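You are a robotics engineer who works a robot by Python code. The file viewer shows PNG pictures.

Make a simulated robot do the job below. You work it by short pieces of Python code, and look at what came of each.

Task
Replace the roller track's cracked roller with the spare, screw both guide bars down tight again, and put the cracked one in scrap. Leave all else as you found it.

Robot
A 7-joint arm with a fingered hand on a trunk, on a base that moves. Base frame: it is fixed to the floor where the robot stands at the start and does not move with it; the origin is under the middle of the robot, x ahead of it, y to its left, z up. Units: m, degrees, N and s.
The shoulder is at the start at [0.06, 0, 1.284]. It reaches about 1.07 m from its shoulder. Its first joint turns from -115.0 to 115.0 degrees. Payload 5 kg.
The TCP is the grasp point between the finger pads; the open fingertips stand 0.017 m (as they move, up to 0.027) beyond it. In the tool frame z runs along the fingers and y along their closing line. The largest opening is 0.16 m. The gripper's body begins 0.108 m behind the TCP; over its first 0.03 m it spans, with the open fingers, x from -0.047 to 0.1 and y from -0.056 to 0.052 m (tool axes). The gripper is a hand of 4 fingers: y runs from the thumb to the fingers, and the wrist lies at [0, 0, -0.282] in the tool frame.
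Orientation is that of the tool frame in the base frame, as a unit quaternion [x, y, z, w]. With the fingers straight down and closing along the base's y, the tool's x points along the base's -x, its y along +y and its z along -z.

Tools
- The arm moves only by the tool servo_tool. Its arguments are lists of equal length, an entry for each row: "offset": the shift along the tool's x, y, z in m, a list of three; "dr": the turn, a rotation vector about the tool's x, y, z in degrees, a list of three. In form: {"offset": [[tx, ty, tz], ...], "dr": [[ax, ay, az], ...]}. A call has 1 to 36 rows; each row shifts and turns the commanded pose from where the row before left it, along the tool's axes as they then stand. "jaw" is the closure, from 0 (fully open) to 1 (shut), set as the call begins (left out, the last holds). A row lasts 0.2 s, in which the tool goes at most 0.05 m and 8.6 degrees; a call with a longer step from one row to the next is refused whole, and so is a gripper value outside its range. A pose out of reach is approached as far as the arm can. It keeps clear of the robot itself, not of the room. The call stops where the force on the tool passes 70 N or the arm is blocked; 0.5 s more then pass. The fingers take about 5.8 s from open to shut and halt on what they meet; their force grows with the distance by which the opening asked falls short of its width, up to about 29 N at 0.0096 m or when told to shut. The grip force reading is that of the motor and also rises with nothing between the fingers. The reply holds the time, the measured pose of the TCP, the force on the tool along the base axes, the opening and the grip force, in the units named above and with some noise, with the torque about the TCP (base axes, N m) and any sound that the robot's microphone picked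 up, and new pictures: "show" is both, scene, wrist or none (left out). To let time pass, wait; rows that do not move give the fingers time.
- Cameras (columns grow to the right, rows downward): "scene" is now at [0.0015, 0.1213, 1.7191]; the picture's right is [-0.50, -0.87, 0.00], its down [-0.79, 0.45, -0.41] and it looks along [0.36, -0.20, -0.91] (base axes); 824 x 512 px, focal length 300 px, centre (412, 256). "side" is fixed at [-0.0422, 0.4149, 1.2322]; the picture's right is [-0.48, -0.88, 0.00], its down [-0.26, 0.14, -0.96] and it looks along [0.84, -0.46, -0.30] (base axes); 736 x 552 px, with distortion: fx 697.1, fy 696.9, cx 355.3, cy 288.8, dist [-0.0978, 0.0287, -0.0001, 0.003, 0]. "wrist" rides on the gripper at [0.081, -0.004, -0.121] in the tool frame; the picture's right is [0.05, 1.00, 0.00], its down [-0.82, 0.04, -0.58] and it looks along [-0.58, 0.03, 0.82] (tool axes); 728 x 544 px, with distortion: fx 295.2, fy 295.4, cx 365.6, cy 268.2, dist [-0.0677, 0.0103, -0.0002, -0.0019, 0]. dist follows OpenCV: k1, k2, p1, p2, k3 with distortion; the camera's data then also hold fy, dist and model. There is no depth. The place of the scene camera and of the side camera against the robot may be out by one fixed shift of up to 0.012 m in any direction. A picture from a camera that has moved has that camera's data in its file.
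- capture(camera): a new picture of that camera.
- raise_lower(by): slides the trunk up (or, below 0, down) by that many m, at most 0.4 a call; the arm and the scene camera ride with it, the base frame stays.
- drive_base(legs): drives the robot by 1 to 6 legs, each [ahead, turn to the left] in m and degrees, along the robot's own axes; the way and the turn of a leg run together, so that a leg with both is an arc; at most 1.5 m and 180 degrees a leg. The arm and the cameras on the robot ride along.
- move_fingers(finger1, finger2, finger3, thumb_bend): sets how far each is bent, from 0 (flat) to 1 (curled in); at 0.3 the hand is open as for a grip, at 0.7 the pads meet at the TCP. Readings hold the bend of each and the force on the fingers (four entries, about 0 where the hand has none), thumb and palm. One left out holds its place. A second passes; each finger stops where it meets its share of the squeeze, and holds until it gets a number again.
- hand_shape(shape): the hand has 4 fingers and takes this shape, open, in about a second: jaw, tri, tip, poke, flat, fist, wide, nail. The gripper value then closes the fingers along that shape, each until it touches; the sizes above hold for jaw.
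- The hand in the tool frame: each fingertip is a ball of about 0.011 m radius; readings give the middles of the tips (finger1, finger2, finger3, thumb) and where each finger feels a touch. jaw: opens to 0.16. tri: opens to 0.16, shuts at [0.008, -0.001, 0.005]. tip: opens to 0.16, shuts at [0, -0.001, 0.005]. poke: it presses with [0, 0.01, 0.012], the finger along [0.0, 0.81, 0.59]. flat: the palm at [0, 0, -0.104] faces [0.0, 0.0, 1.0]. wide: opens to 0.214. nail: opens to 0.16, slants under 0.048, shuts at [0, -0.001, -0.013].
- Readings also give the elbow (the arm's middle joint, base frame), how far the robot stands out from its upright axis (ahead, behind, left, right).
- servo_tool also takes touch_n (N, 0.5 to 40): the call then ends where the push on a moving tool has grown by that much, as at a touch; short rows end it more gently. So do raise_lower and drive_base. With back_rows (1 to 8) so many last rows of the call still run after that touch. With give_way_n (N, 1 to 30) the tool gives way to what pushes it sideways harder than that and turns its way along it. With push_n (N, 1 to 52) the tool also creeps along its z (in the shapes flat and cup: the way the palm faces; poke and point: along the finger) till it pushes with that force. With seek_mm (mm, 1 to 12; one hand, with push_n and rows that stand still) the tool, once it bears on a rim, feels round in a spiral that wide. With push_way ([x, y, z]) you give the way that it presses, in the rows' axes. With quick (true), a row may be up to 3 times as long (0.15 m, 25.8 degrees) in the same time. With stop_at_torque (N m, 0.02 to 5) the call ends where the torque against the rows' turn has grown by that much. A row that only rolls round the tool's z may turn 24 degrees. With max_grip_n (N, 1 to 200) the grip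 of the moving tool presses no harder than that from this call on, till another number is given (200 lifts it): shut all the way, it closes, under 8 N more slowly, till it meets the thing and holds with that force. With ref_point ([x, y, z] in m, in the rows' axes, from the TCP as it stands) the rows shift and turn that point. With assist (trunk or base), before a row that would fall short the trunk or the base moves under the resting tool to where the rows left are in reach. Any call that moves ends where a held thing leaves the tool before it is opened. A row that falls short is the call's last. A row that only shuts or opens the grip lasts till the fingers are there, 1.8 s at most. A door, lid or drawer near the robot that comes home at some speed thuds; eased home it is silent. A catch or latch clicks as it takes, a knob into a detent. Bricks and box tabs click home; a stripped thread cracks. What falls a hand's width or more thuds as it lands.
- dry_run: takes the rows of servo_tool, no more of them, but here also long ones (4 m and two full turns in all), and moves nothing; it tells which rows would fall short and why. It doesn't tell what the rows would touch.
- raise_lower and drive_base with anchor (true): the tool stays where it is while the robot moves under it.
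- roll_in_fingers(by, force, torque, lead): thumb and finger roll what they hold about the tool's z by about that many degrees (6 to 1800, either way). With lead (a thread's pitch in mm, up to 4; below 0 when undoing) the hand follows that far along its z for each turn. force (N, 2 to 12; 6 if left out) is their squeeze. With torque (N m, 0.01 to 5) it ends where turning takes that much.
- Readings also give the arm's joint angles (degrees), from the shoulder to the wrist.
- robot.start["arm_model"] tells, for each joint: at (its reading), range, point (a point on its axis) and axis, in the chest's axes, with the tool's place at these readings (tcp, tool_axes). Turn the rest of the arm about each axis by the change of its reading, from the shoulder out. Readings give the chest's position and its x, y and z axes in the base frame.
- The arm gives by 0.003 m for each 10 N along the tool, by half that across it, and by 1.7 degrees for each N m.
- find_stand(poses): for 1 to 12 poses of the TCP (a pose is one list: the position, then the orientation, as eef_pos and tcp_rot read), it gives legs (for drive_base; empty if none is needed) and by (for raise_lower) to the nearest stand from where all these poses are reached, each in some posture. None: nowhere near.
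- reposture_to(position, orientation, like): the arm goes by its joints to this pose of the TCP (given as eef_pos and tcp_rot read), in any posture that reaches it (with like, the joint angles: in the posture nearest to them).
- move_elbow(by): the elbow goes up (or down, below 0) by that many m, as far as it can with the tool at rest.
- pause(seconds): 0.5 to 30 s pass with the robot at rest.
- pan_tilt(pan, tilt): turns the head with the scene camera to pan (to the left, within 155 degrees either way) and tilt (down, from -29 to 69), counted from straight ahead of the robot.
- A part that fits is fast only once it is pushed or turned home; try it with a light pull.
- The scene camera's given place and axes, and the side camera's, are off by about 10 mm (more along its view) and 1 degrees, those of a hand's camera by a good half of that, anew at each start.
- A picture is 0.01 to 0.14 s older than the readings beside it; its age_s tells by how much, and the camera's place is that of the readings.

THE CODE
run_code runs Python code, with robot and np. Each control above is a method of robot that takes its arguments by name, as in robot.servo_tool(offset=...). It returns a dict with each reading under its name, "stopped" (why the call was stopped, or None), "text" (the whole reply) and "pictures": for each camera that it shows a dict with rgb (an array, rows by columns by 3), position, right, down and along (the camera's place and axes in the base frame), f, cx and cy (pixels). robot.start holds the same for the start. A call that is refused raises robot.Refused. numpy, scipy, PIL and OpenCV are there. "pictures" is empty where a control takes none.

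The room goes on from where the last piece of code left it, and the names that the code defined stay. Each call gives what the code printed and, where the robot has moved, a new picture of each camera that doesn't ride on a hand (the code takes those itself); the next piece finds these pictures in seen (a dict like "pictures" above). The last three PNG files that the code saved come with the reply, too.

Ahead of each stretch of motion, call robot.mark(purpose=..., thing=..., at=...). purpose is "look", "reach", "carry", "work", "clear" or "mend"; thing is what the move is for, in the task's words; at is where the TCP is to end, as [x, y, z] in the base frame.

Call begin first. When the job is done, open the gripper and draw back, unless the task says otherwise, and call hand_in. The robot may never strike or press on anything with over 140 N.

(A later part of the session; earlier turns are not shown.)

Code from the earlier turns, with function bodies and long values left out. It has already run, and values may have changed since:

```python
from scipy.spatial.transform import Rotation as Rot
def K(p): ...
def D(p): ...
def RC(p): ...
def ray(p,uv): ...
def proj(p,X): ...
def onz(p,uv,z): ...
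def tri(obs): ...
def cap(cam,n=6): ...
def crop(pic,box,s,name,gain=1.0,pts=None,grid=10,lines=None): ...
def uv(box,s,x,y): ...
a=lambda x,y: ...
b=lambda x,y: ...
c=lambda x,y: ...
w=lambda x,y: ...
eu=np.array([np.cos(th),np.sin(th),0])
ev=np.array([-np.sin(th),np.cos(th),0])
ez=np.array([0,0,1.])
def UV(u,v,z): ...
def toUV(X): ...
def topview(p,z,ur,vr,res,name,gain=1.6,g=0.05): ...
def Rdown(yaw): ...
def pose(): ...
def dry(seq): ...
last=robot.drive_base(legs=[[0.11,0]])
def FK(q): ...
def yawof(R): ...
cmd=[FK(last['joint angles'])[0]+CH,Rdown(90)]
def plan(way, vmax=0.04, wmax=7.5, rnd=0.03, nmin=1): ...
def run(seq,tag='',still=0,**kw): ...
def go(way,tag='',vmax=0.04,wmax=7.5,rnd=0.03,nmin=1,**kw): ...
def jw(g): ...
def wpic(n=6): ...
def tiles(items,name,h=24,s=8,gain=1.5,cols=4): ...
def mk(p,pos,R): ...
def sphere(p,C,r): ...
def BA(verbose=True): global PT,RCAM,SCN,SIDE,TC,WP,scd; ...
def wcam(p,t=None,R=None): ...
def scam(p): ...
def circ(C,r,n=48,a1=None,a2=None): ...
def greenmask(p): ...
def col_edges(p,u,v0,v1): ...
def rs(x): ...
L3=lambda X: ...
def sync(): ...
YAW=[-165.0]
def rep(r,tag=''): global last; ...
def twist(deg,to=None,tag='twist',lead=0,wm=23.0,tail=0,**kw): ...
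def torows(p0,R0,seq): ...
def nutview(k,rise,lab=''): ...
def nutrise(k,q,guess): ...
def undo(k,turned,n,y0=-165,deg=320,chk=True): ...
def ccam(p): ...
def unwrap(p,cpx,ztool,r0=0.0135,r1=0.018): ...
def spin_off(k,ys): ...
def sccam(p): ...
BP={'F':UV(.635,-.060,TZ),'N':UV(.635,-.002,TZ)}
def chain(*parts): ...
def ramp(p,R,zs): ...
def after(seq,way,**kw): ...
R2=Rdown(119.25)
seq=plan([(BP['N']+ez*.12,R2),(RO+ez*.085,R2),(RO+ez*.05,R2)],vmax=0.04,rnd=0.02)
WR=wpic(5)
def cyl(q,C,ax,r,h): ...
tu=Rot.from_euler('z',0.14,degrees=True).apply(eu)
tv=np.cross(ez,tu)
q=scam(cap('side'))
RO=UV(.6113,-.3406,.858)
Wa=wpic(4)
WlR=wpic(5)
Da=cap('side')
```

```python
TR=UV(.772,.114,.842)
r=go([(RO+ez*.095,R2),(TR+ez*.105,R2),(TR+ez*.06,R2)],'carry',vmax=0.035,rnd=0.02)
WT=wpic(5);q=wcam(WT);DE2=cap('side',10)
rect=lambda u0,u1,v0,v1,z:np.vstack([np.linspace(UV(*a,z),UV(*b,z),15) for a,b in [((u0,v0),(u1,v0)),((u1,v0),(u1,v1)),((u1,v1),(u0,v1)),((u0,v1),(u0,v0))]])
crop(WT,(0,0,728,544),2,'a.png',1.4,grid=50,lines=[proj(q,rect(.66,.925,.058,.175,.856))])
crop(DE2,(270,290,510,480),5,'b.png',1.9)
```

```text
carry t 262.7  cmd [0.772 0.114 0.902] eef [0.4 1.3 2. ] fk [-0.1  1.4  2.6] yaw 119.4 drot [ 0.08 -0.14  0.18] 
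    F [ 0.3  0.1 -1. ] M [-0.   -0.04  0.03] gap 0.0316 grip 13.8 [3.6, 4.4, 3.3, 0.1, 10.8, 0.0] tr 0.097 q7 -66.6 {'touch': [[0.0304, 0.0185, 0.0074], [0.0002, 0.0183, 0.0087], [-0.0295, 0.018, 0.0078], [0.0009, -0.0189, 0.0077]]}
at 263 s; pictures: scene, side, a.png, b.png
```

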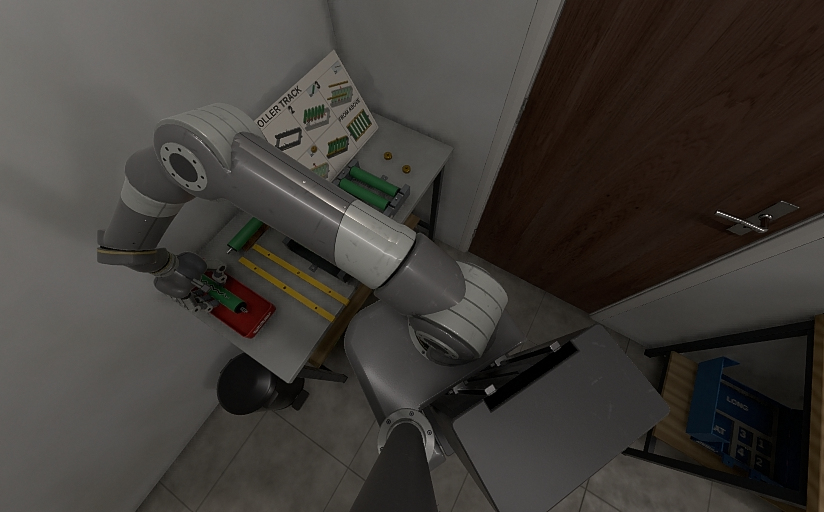

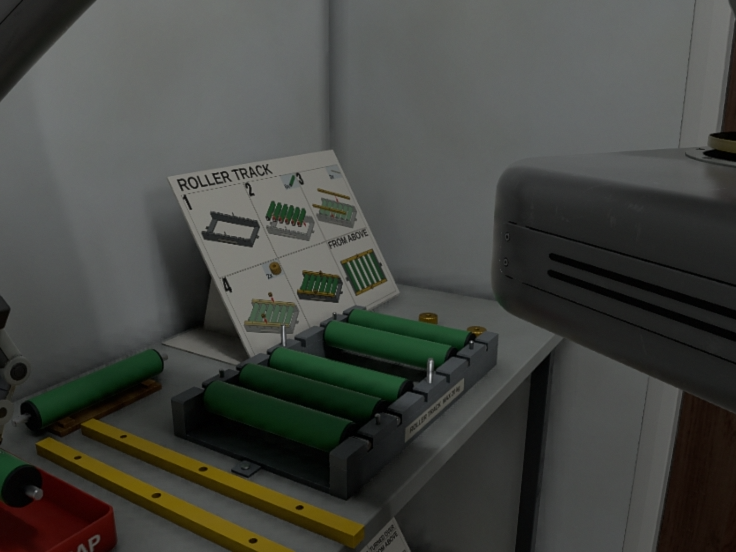

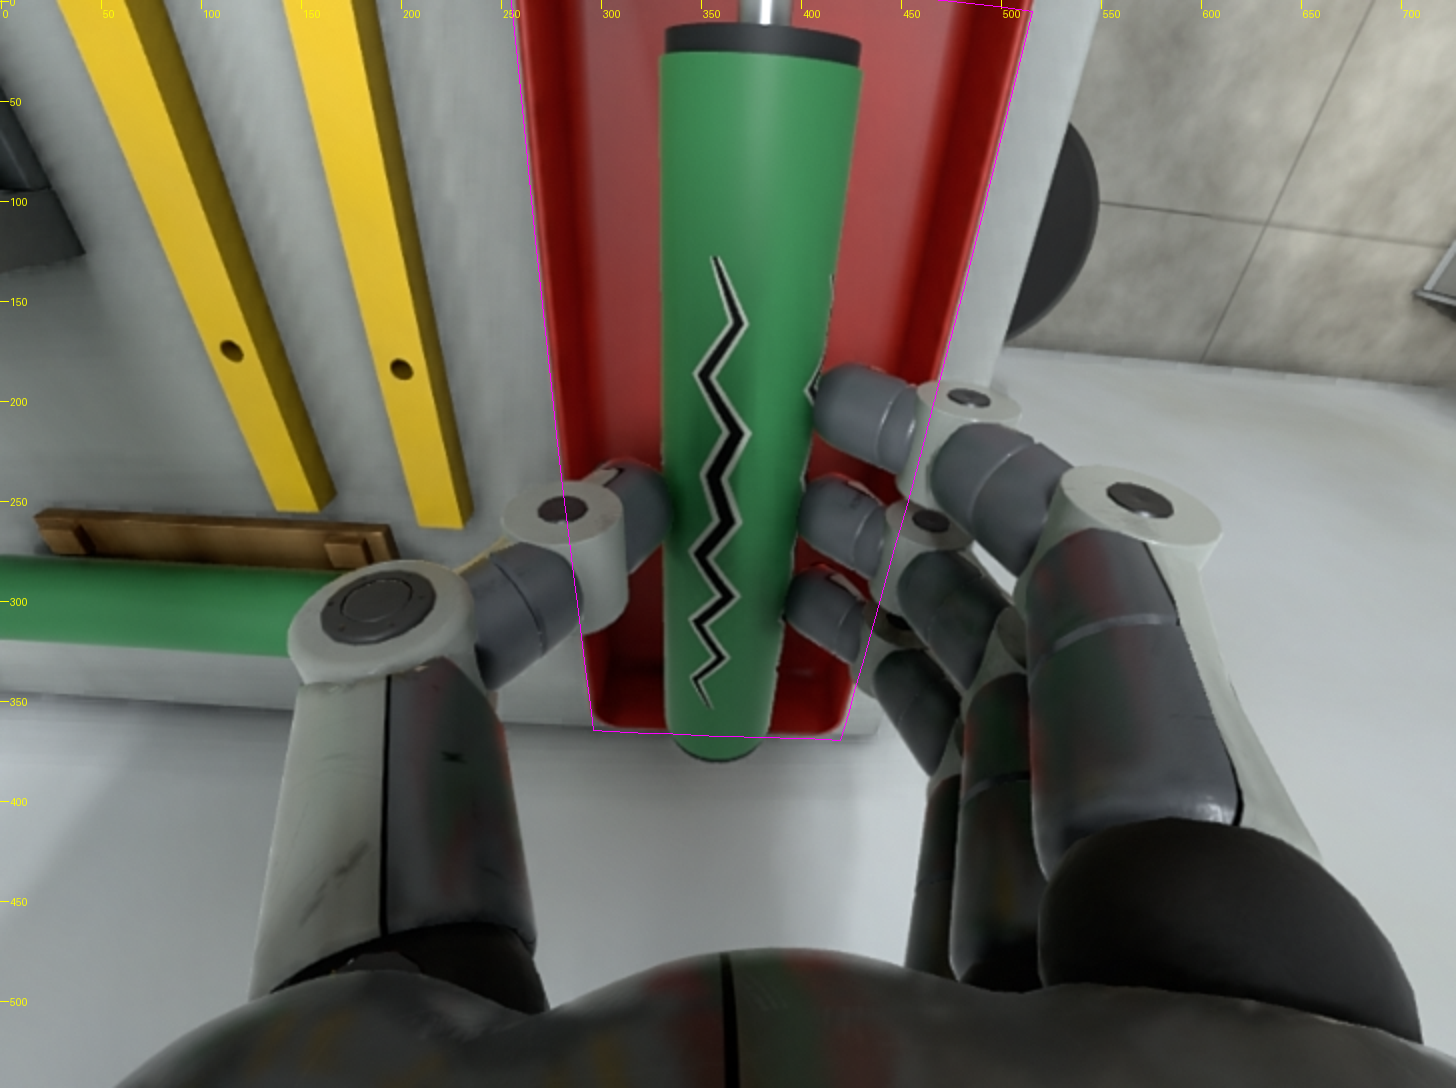

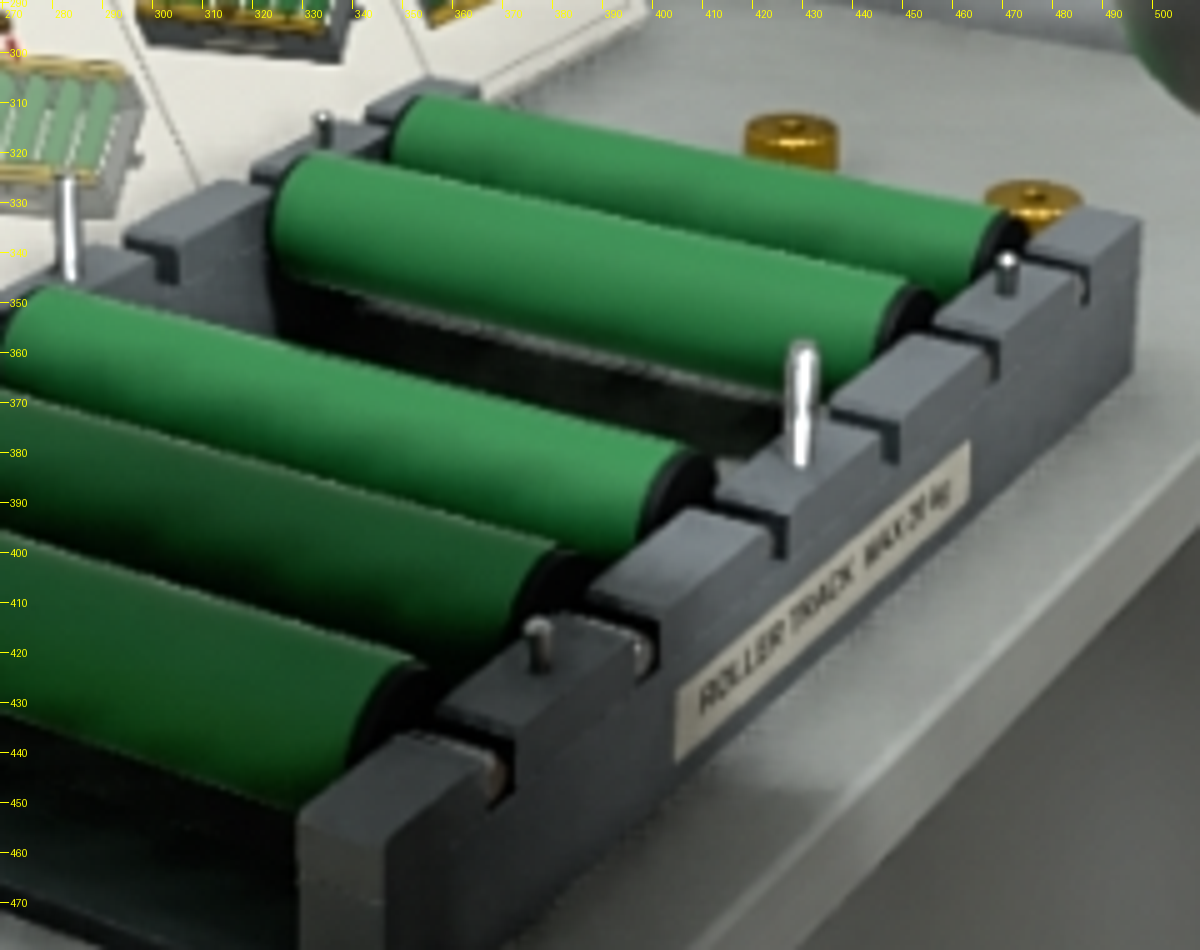

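```python
TR=UV(.772,.1125,.842)
seq=ramp(TR,R2,[.054,.044,.034,.026,.021,.017,.0145,.013])
r=run(seq,'set',still=2)
Wa=wpic(4)
crop(Wa,(114,0,614,420),2.5,'a.png',1.5,grid=50)
```

```text
set t 264.8  cmd [0.772  0.1125 0.855 ] eef [0.4 1.3 2.2] fk [-0.3  0.2  1.2] yaw 119.4 drot [ 0.08 -0.14  0.18] 
    F [ 0.2 -0.8 -2.2] M [-0.   -0.01 -0.01] gap 0.0316 grip 13.8 [3.7, 4.4, 3.2, 0.0, 10.6, 0.0] tr 0.097 q7 -64.5 {'mean force': [-0.19, 0.27, -1.7], 'touch': [[0.03, 0.0174, 0.0081], [0.0006, 0.0183, 0.0081], [-0.0302, 0.018, 0.0079], [0.0001, -0.0195, 0.0081]]}
at 265 s; pictures: scene, side, a.png
```

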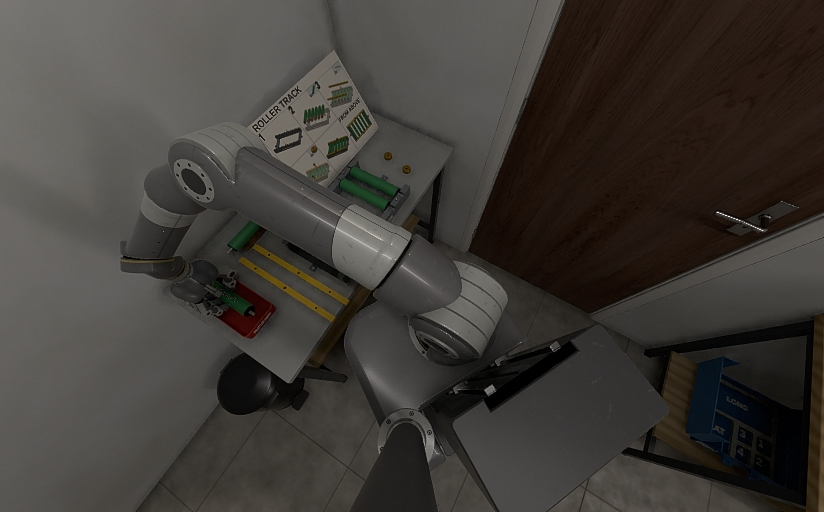

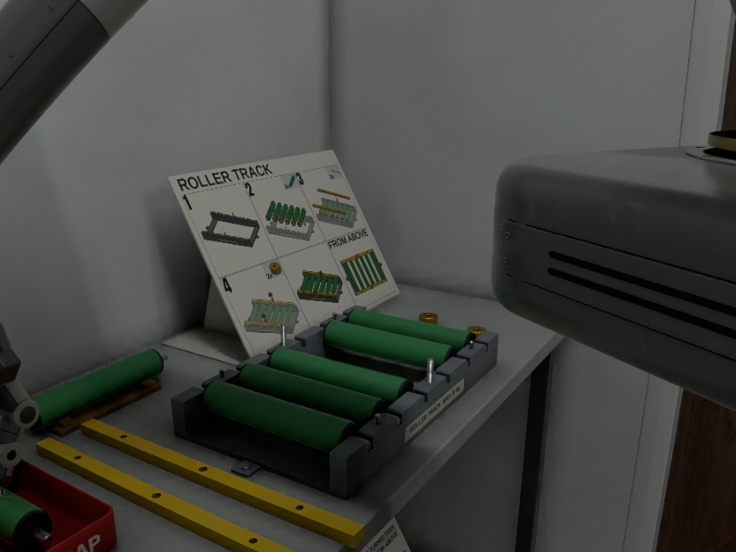

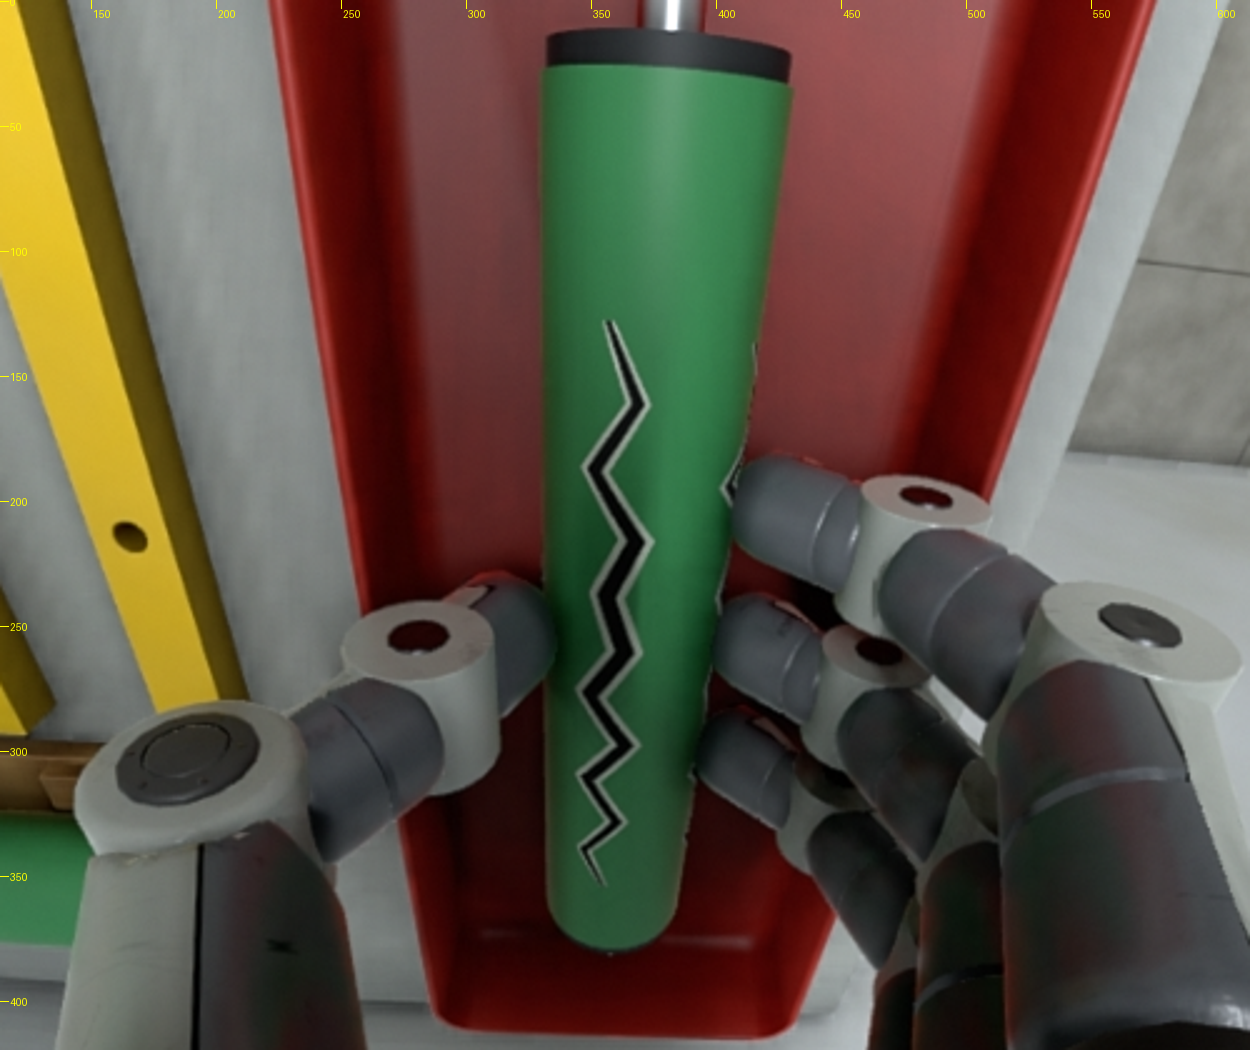

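```python
robot.mark(purpose='clear',thing='cracked roller',at=L3(TR+ez*.08))
run([(TR+ez*.012,R2)],'open',jaw=jw(0.041),still=3)
SP=UV(.869,-.112,.8465);R1=Rdown(29.4)
robot.mark(purpose='reach',thing='spare roller',at=L3(SP+ez*.0135))
r=go([(TR+ez*.085,R2),(SP+ez*.08,R1),(SP+ez*.05,R1)],'to spare',vmax=0.035,wmax=8,rnd=0.018);YAW[0]=29.4
WS=wpic(5);q=wcam(WS)
crop(WS,(0,0,728,544),2,'a.png',1.4,grid=50,lines=cyl(q,SP,tv,.019,.097))
q=scam(cap('side'))
crop(q,(0,330,200,460),6,'b.png',1.9,lines=cyl(q,SP,tv,.019,.097)+cyl(q,SP,tv,.004,.119))
```

```text
open t 265.7  cmd [0.772  0.1125 0.854 ] eef [-0.1  0.5  2.3] fk [0.5 1.2 2. ] yaw 119.4 drot [ 0.19 -0.17  0.18] 
    F [-0.5 -0.3  0. ] M [-0.   -0.02 -0.01] gap 0.0389 grip 0.0 [0.0, 0.0, 0.0, 0.0, 0.0, 0.1] tr 0.097 q7 -64.5 {'mean force': [-0.04, 0.05, -0.09]}
to spare t 269.4  cmd [ 0.869  -0.112   0.8965] eef [-0.4  0.3  1.5] fk [ 0.1 -0.4  1.4] yaw 29.6 drot [0.04 0.16 0.24] 
    F [ 0.6 -0.2  0.1] M [ 0.    0.02 -0.02] gap 0.0397 grip 0.1 [0.0, 0.0, 0.1, 0.1, 0.1, 0.0] tr 0.097 q7 -13.6
at 269 s; pictures: scene, side, a.png, b.png
```

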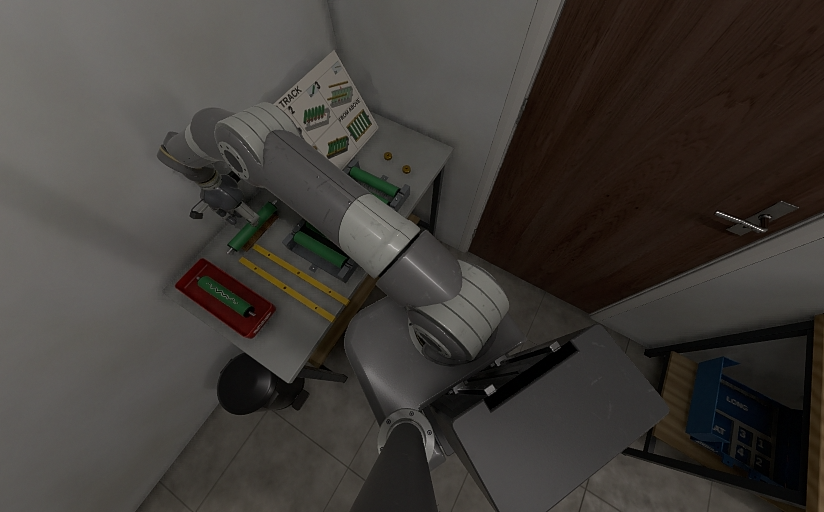

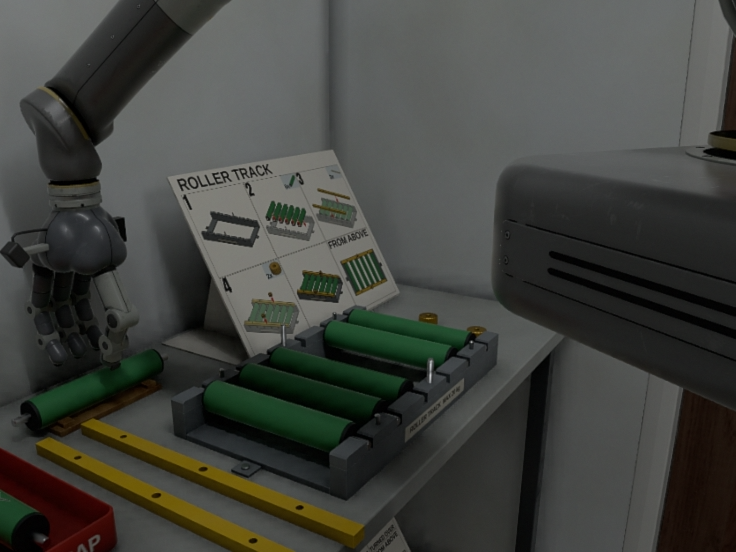

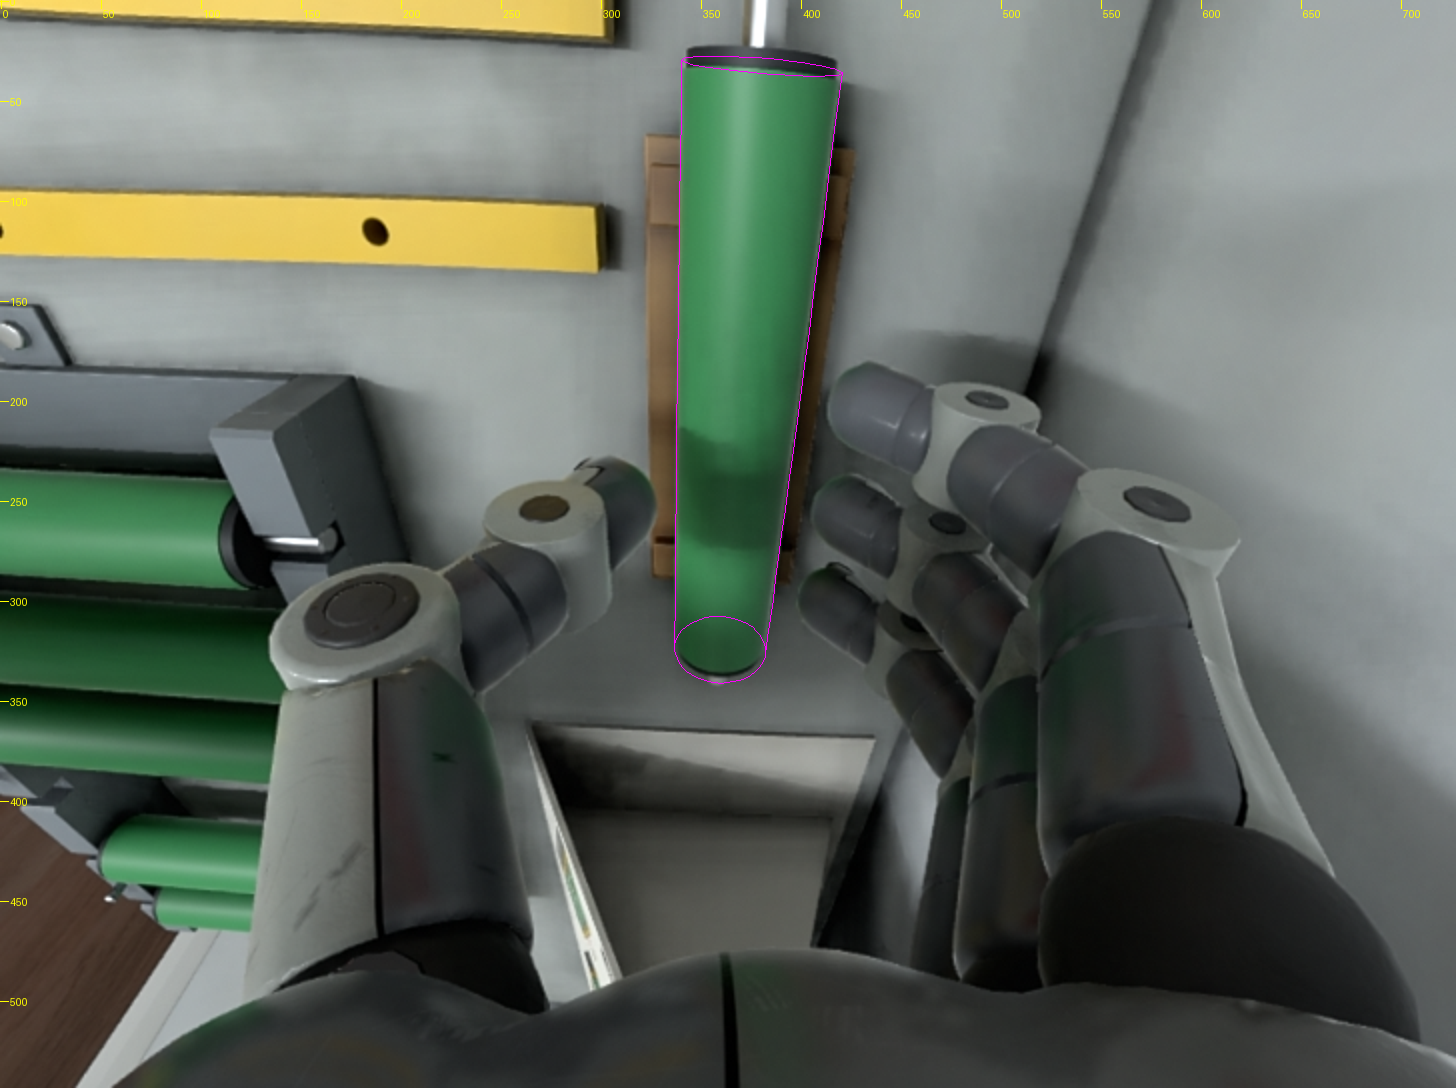

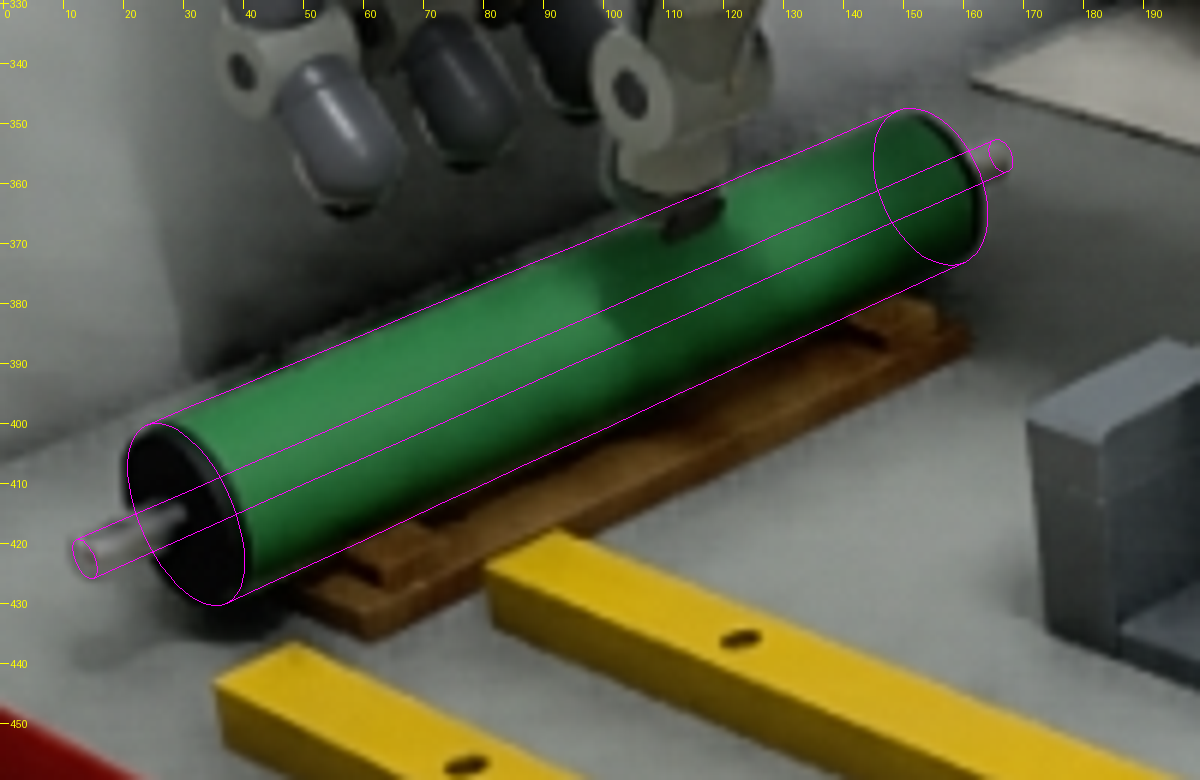

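```python
SP=UV(.8688,-.1093,.846)
r=go([(SP+ez*.012,R1)],'down',vmax=0.012,jaw=jw(.050))
run([tuple(cmd)],'grip',jaw=jw(0.023),max_grip_n=14)
robot.mark(purpose='carry',thing='spare roller',at=L3(RO+ez*.015))
if abs(last['finger_gap']-0.033)<0.004:
    seq=after(ramp(SP,R1,[.015,.021,.03]),[(SP+ez*.11,R1),(UV(.74,-.19,.955),Rdown(62)),(RO+ez*.095,R2),(RO+ez*.048,R2)],vmax=0.032,wmax=7.5,rnd=0.016)
    r=run(seq,'carry');YAW[0]=119.25
Wa=wpic(5);Da=cap('side');q=wcam(Wa)
crop(Wa,(0,0,728,544),2,'a.png',1.4,grid=50,lines=sum([cyl(q,RO+tv*.0621*i,tu,.019,.096) for i in (-1,1)],[]))
tiles([(WlR,(380,45),'old'),(Wa,(380,45),'new'),(WlR,(360,365),'old'),(Wa,(360,365),'new')],'b.png',h=60,s=5,cols=2)
crop(Da,(270,290,510,480),5,'c.png',1.9)
```

```text
down t 270.8  cmd [ 0.8688 -0.1093  0.858 ] eef [0.3 1.1 1.3] fk [ 0.3 -0.1  1.4] yaw 29.6 drot [-0.06  0.1   0.19] 
    F [ 0.9 -0.2  0.2] M [ 0.02 -0.    0.  ] gap 0.0493 grip 0.1 [0.0, 0.1, 0.0, 0.0, 0.0, 0.0] tr 0.097 q7 -12.8 
grip t 271.9  cmd [ 0.8688 -0.1093  0.858 ] eef [0.4 1.  1.6] fk [0.5 0.9 1.5] yaw 29.6 drot [-0.06  0.1   0.19] 
    F [0.5 0.2 0.2] M [0. 0. 0.] gap 0.0328 grip 13.8 [3.2, 3.9, 2.9, 0.0, 10.3, 0.1] tr 0.097 q7 -12.8 {'mean force': [0.04, -0.1, -0.03], 'touch': [[0.0298, 0.0182, 0.0086], [-0.0003, 0.0182, 0.0088], [-0.0296, 0.0175, 0.0092], [0.0006, -0.0188, 0.0071]]}
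carry t 276.6  cmd [ 0.6113 -0.3406  0.906 ] eef [1.2 0.  0.8] fk [ 0.3 -0.5  0.6] yaw 119.0 drot [ 0.2   0.3  -0.29] 
    F [ 0.6  0.  -2. ] M [ 0.01  0.   -0.01] gap 0.0325 grip 13.8 [3.2, 4.1, 3.2, 0.1, 10.3, 0.1] tr 0.097 q7 -97.7 {'touch': [[0.0299, 0.0181, 0.0094], [-0.0001, 0.0183, 0.0085], [-0.0302, 0.0181, 0.0089], [0.0011, -0.0182, 0.0082]]}
at 277 s; pictures: scene, side, a.png, b.png, c.png
```

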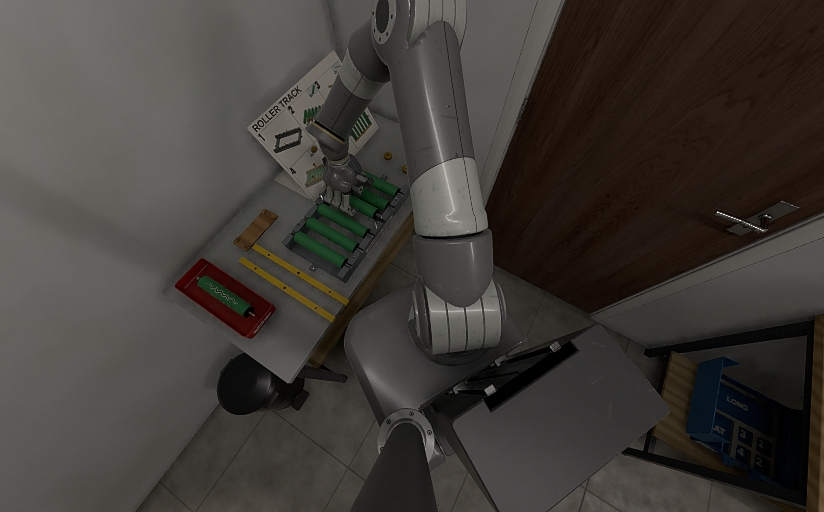

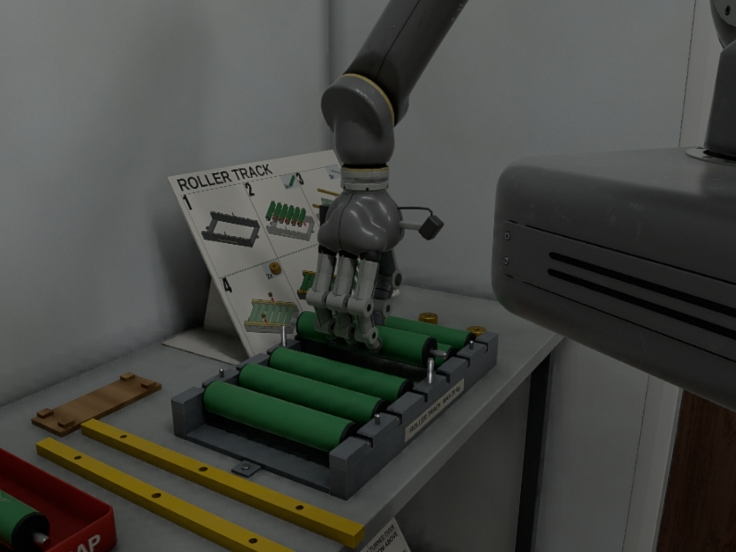

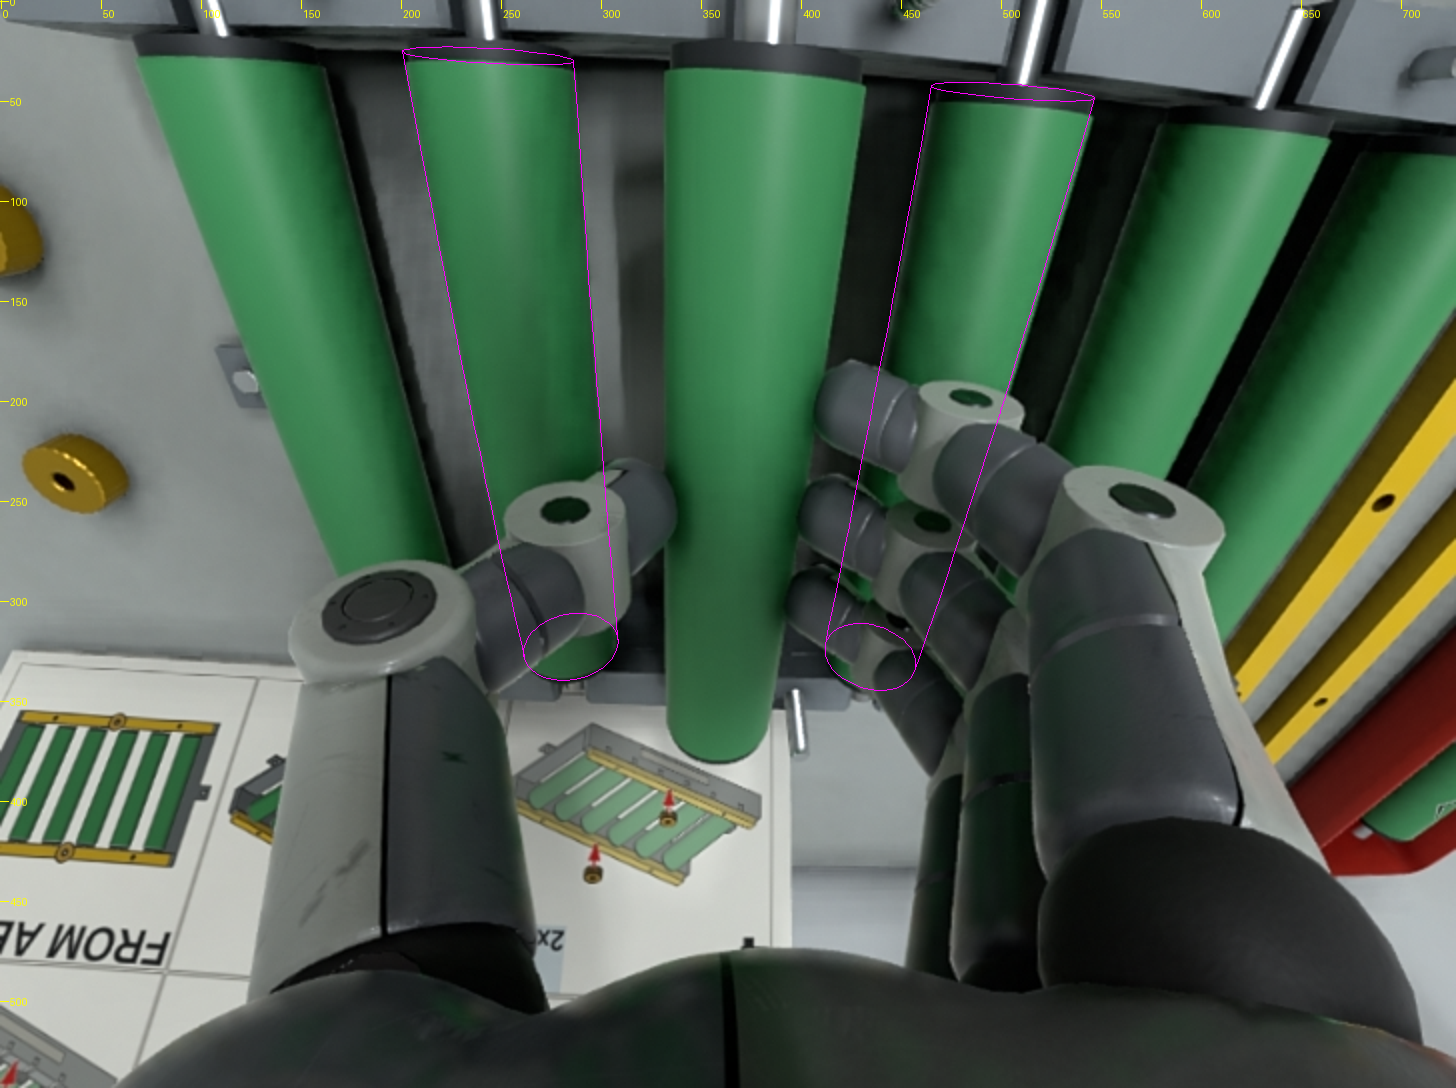

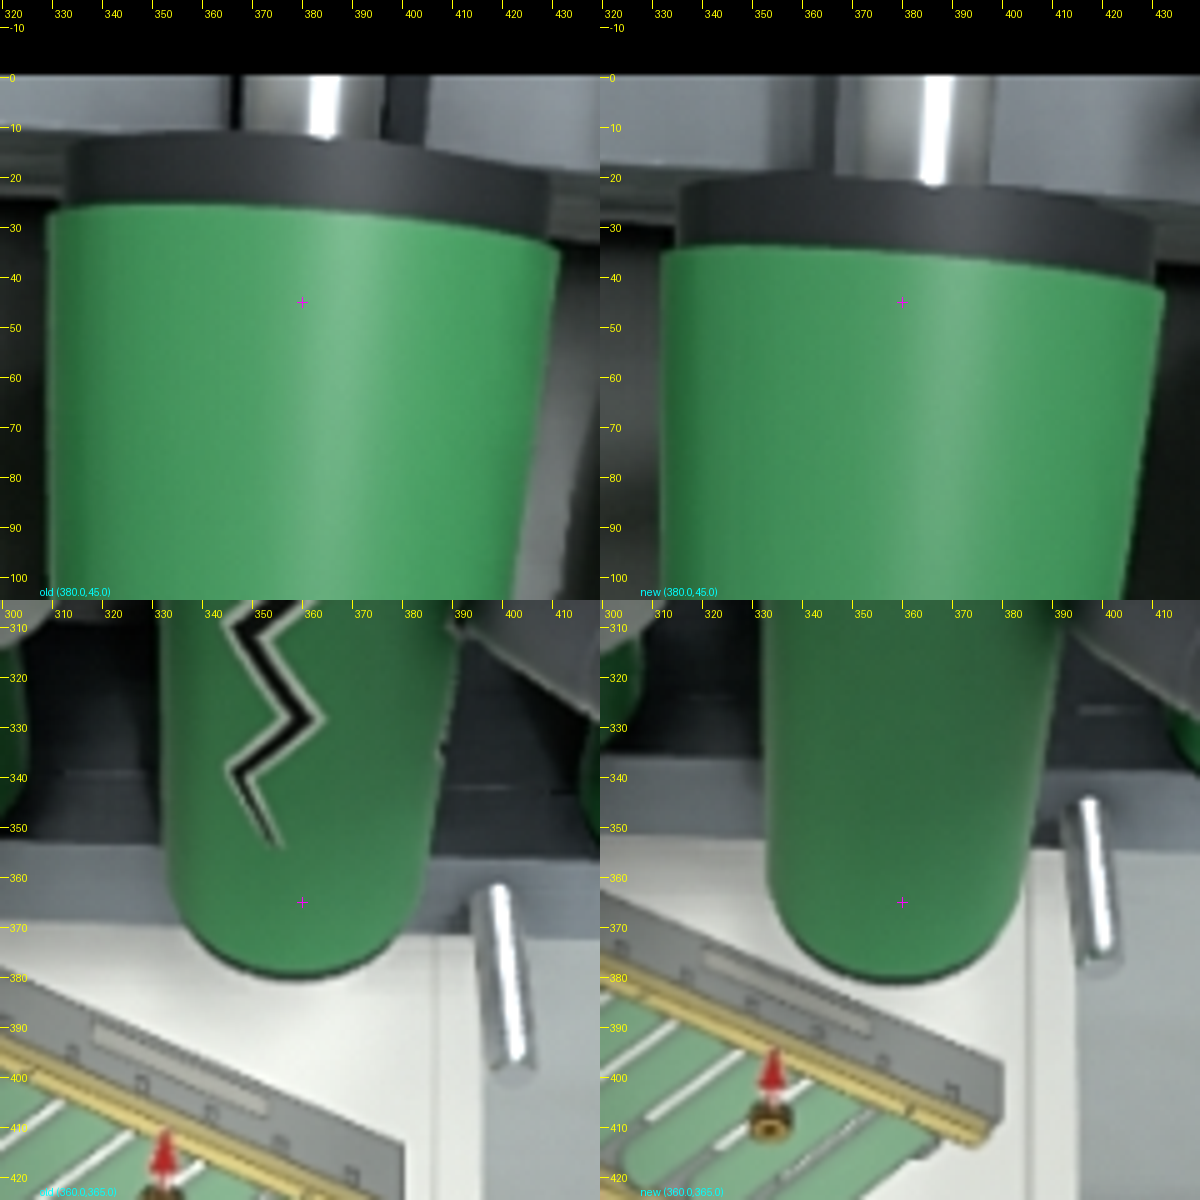

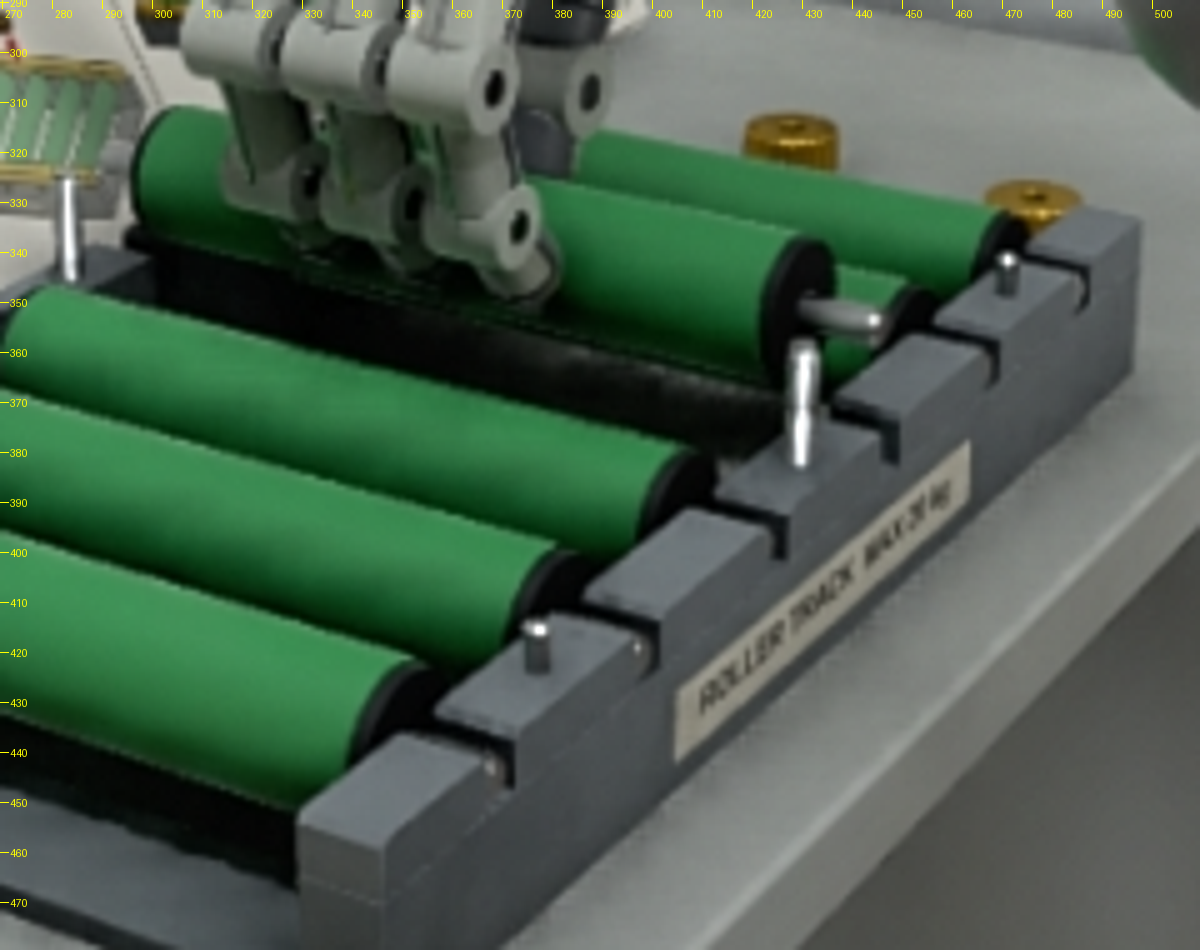

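```python
RI=RO+UV(-.0023,-.0007,0);R2b=Rdown(119.65)
r=run(ramp(RI,R2b,[.045,.041,.036,.031,.027,.023]),'insert')
if not r['stopped'] and r['wrist_force'][2]<1.5:
    r=run(ramp(RI,R2b,[.020,.017,.015,.0135]),'seat',still=2)
Wa=wpic(5);Da=cap('side')
crop(Wa,(164,0,564,420),3,'a.png',1.5,grid=50)
crop(Da,(270,290,510,480),5,'c.png',1.9)
```

```text
insert t 278.3  cmd [ 0.609  -0.3413  0.881 ] eef [-0.6 -0.4  1.3] fk [-0.3 -0.2  1.1] yaw 119.5 drot [ 0.2  0.3 -0.1] 
    F [ 0.3  0.3 -1.9] M [ 0.02 -0.01 -0.03] gap 0.0325 grip 14.0 [3.1, 4.2, 3.2, 0.1, 10.3, 0.1] tr 0.097 q7 -96.2 {'touch': [[0.0305, 0.018, 0.0093], [-0.0006, 0.0173, 0.0088], [-0.0298, 0.0185, 0.0089], [-0.0004, -0.0174, 0.0078]]}
seat t 279.6  cmd [ 0.609  -0.3413  0.8715] eef [0.3 1.  1.7] fk [1.  0.6 2.2] yaw 119.5 drot [ 0.17  0.19 -0.1 ] 
    F [ 0.3  0.3 -1.2] M [ 0.03 -0.02  0.  ] gap 0.0325 grip 14.8 [3.1, 4.1, 3.8, 0.0, 10.7, 0.0] tr 0.097 q7 -95.7 {'mean force': [-0.66, 0.09, -1.21], 'touch': [[0.03, 0.0184, 0.0094], [-0.0004, 0.018, 0.009], [-0.0298, 0.0185, 0.0086], [-0.0006, -0.0182, 0.0081]]}
at 280 s; pictures: scene, side, a.png, c.png
```

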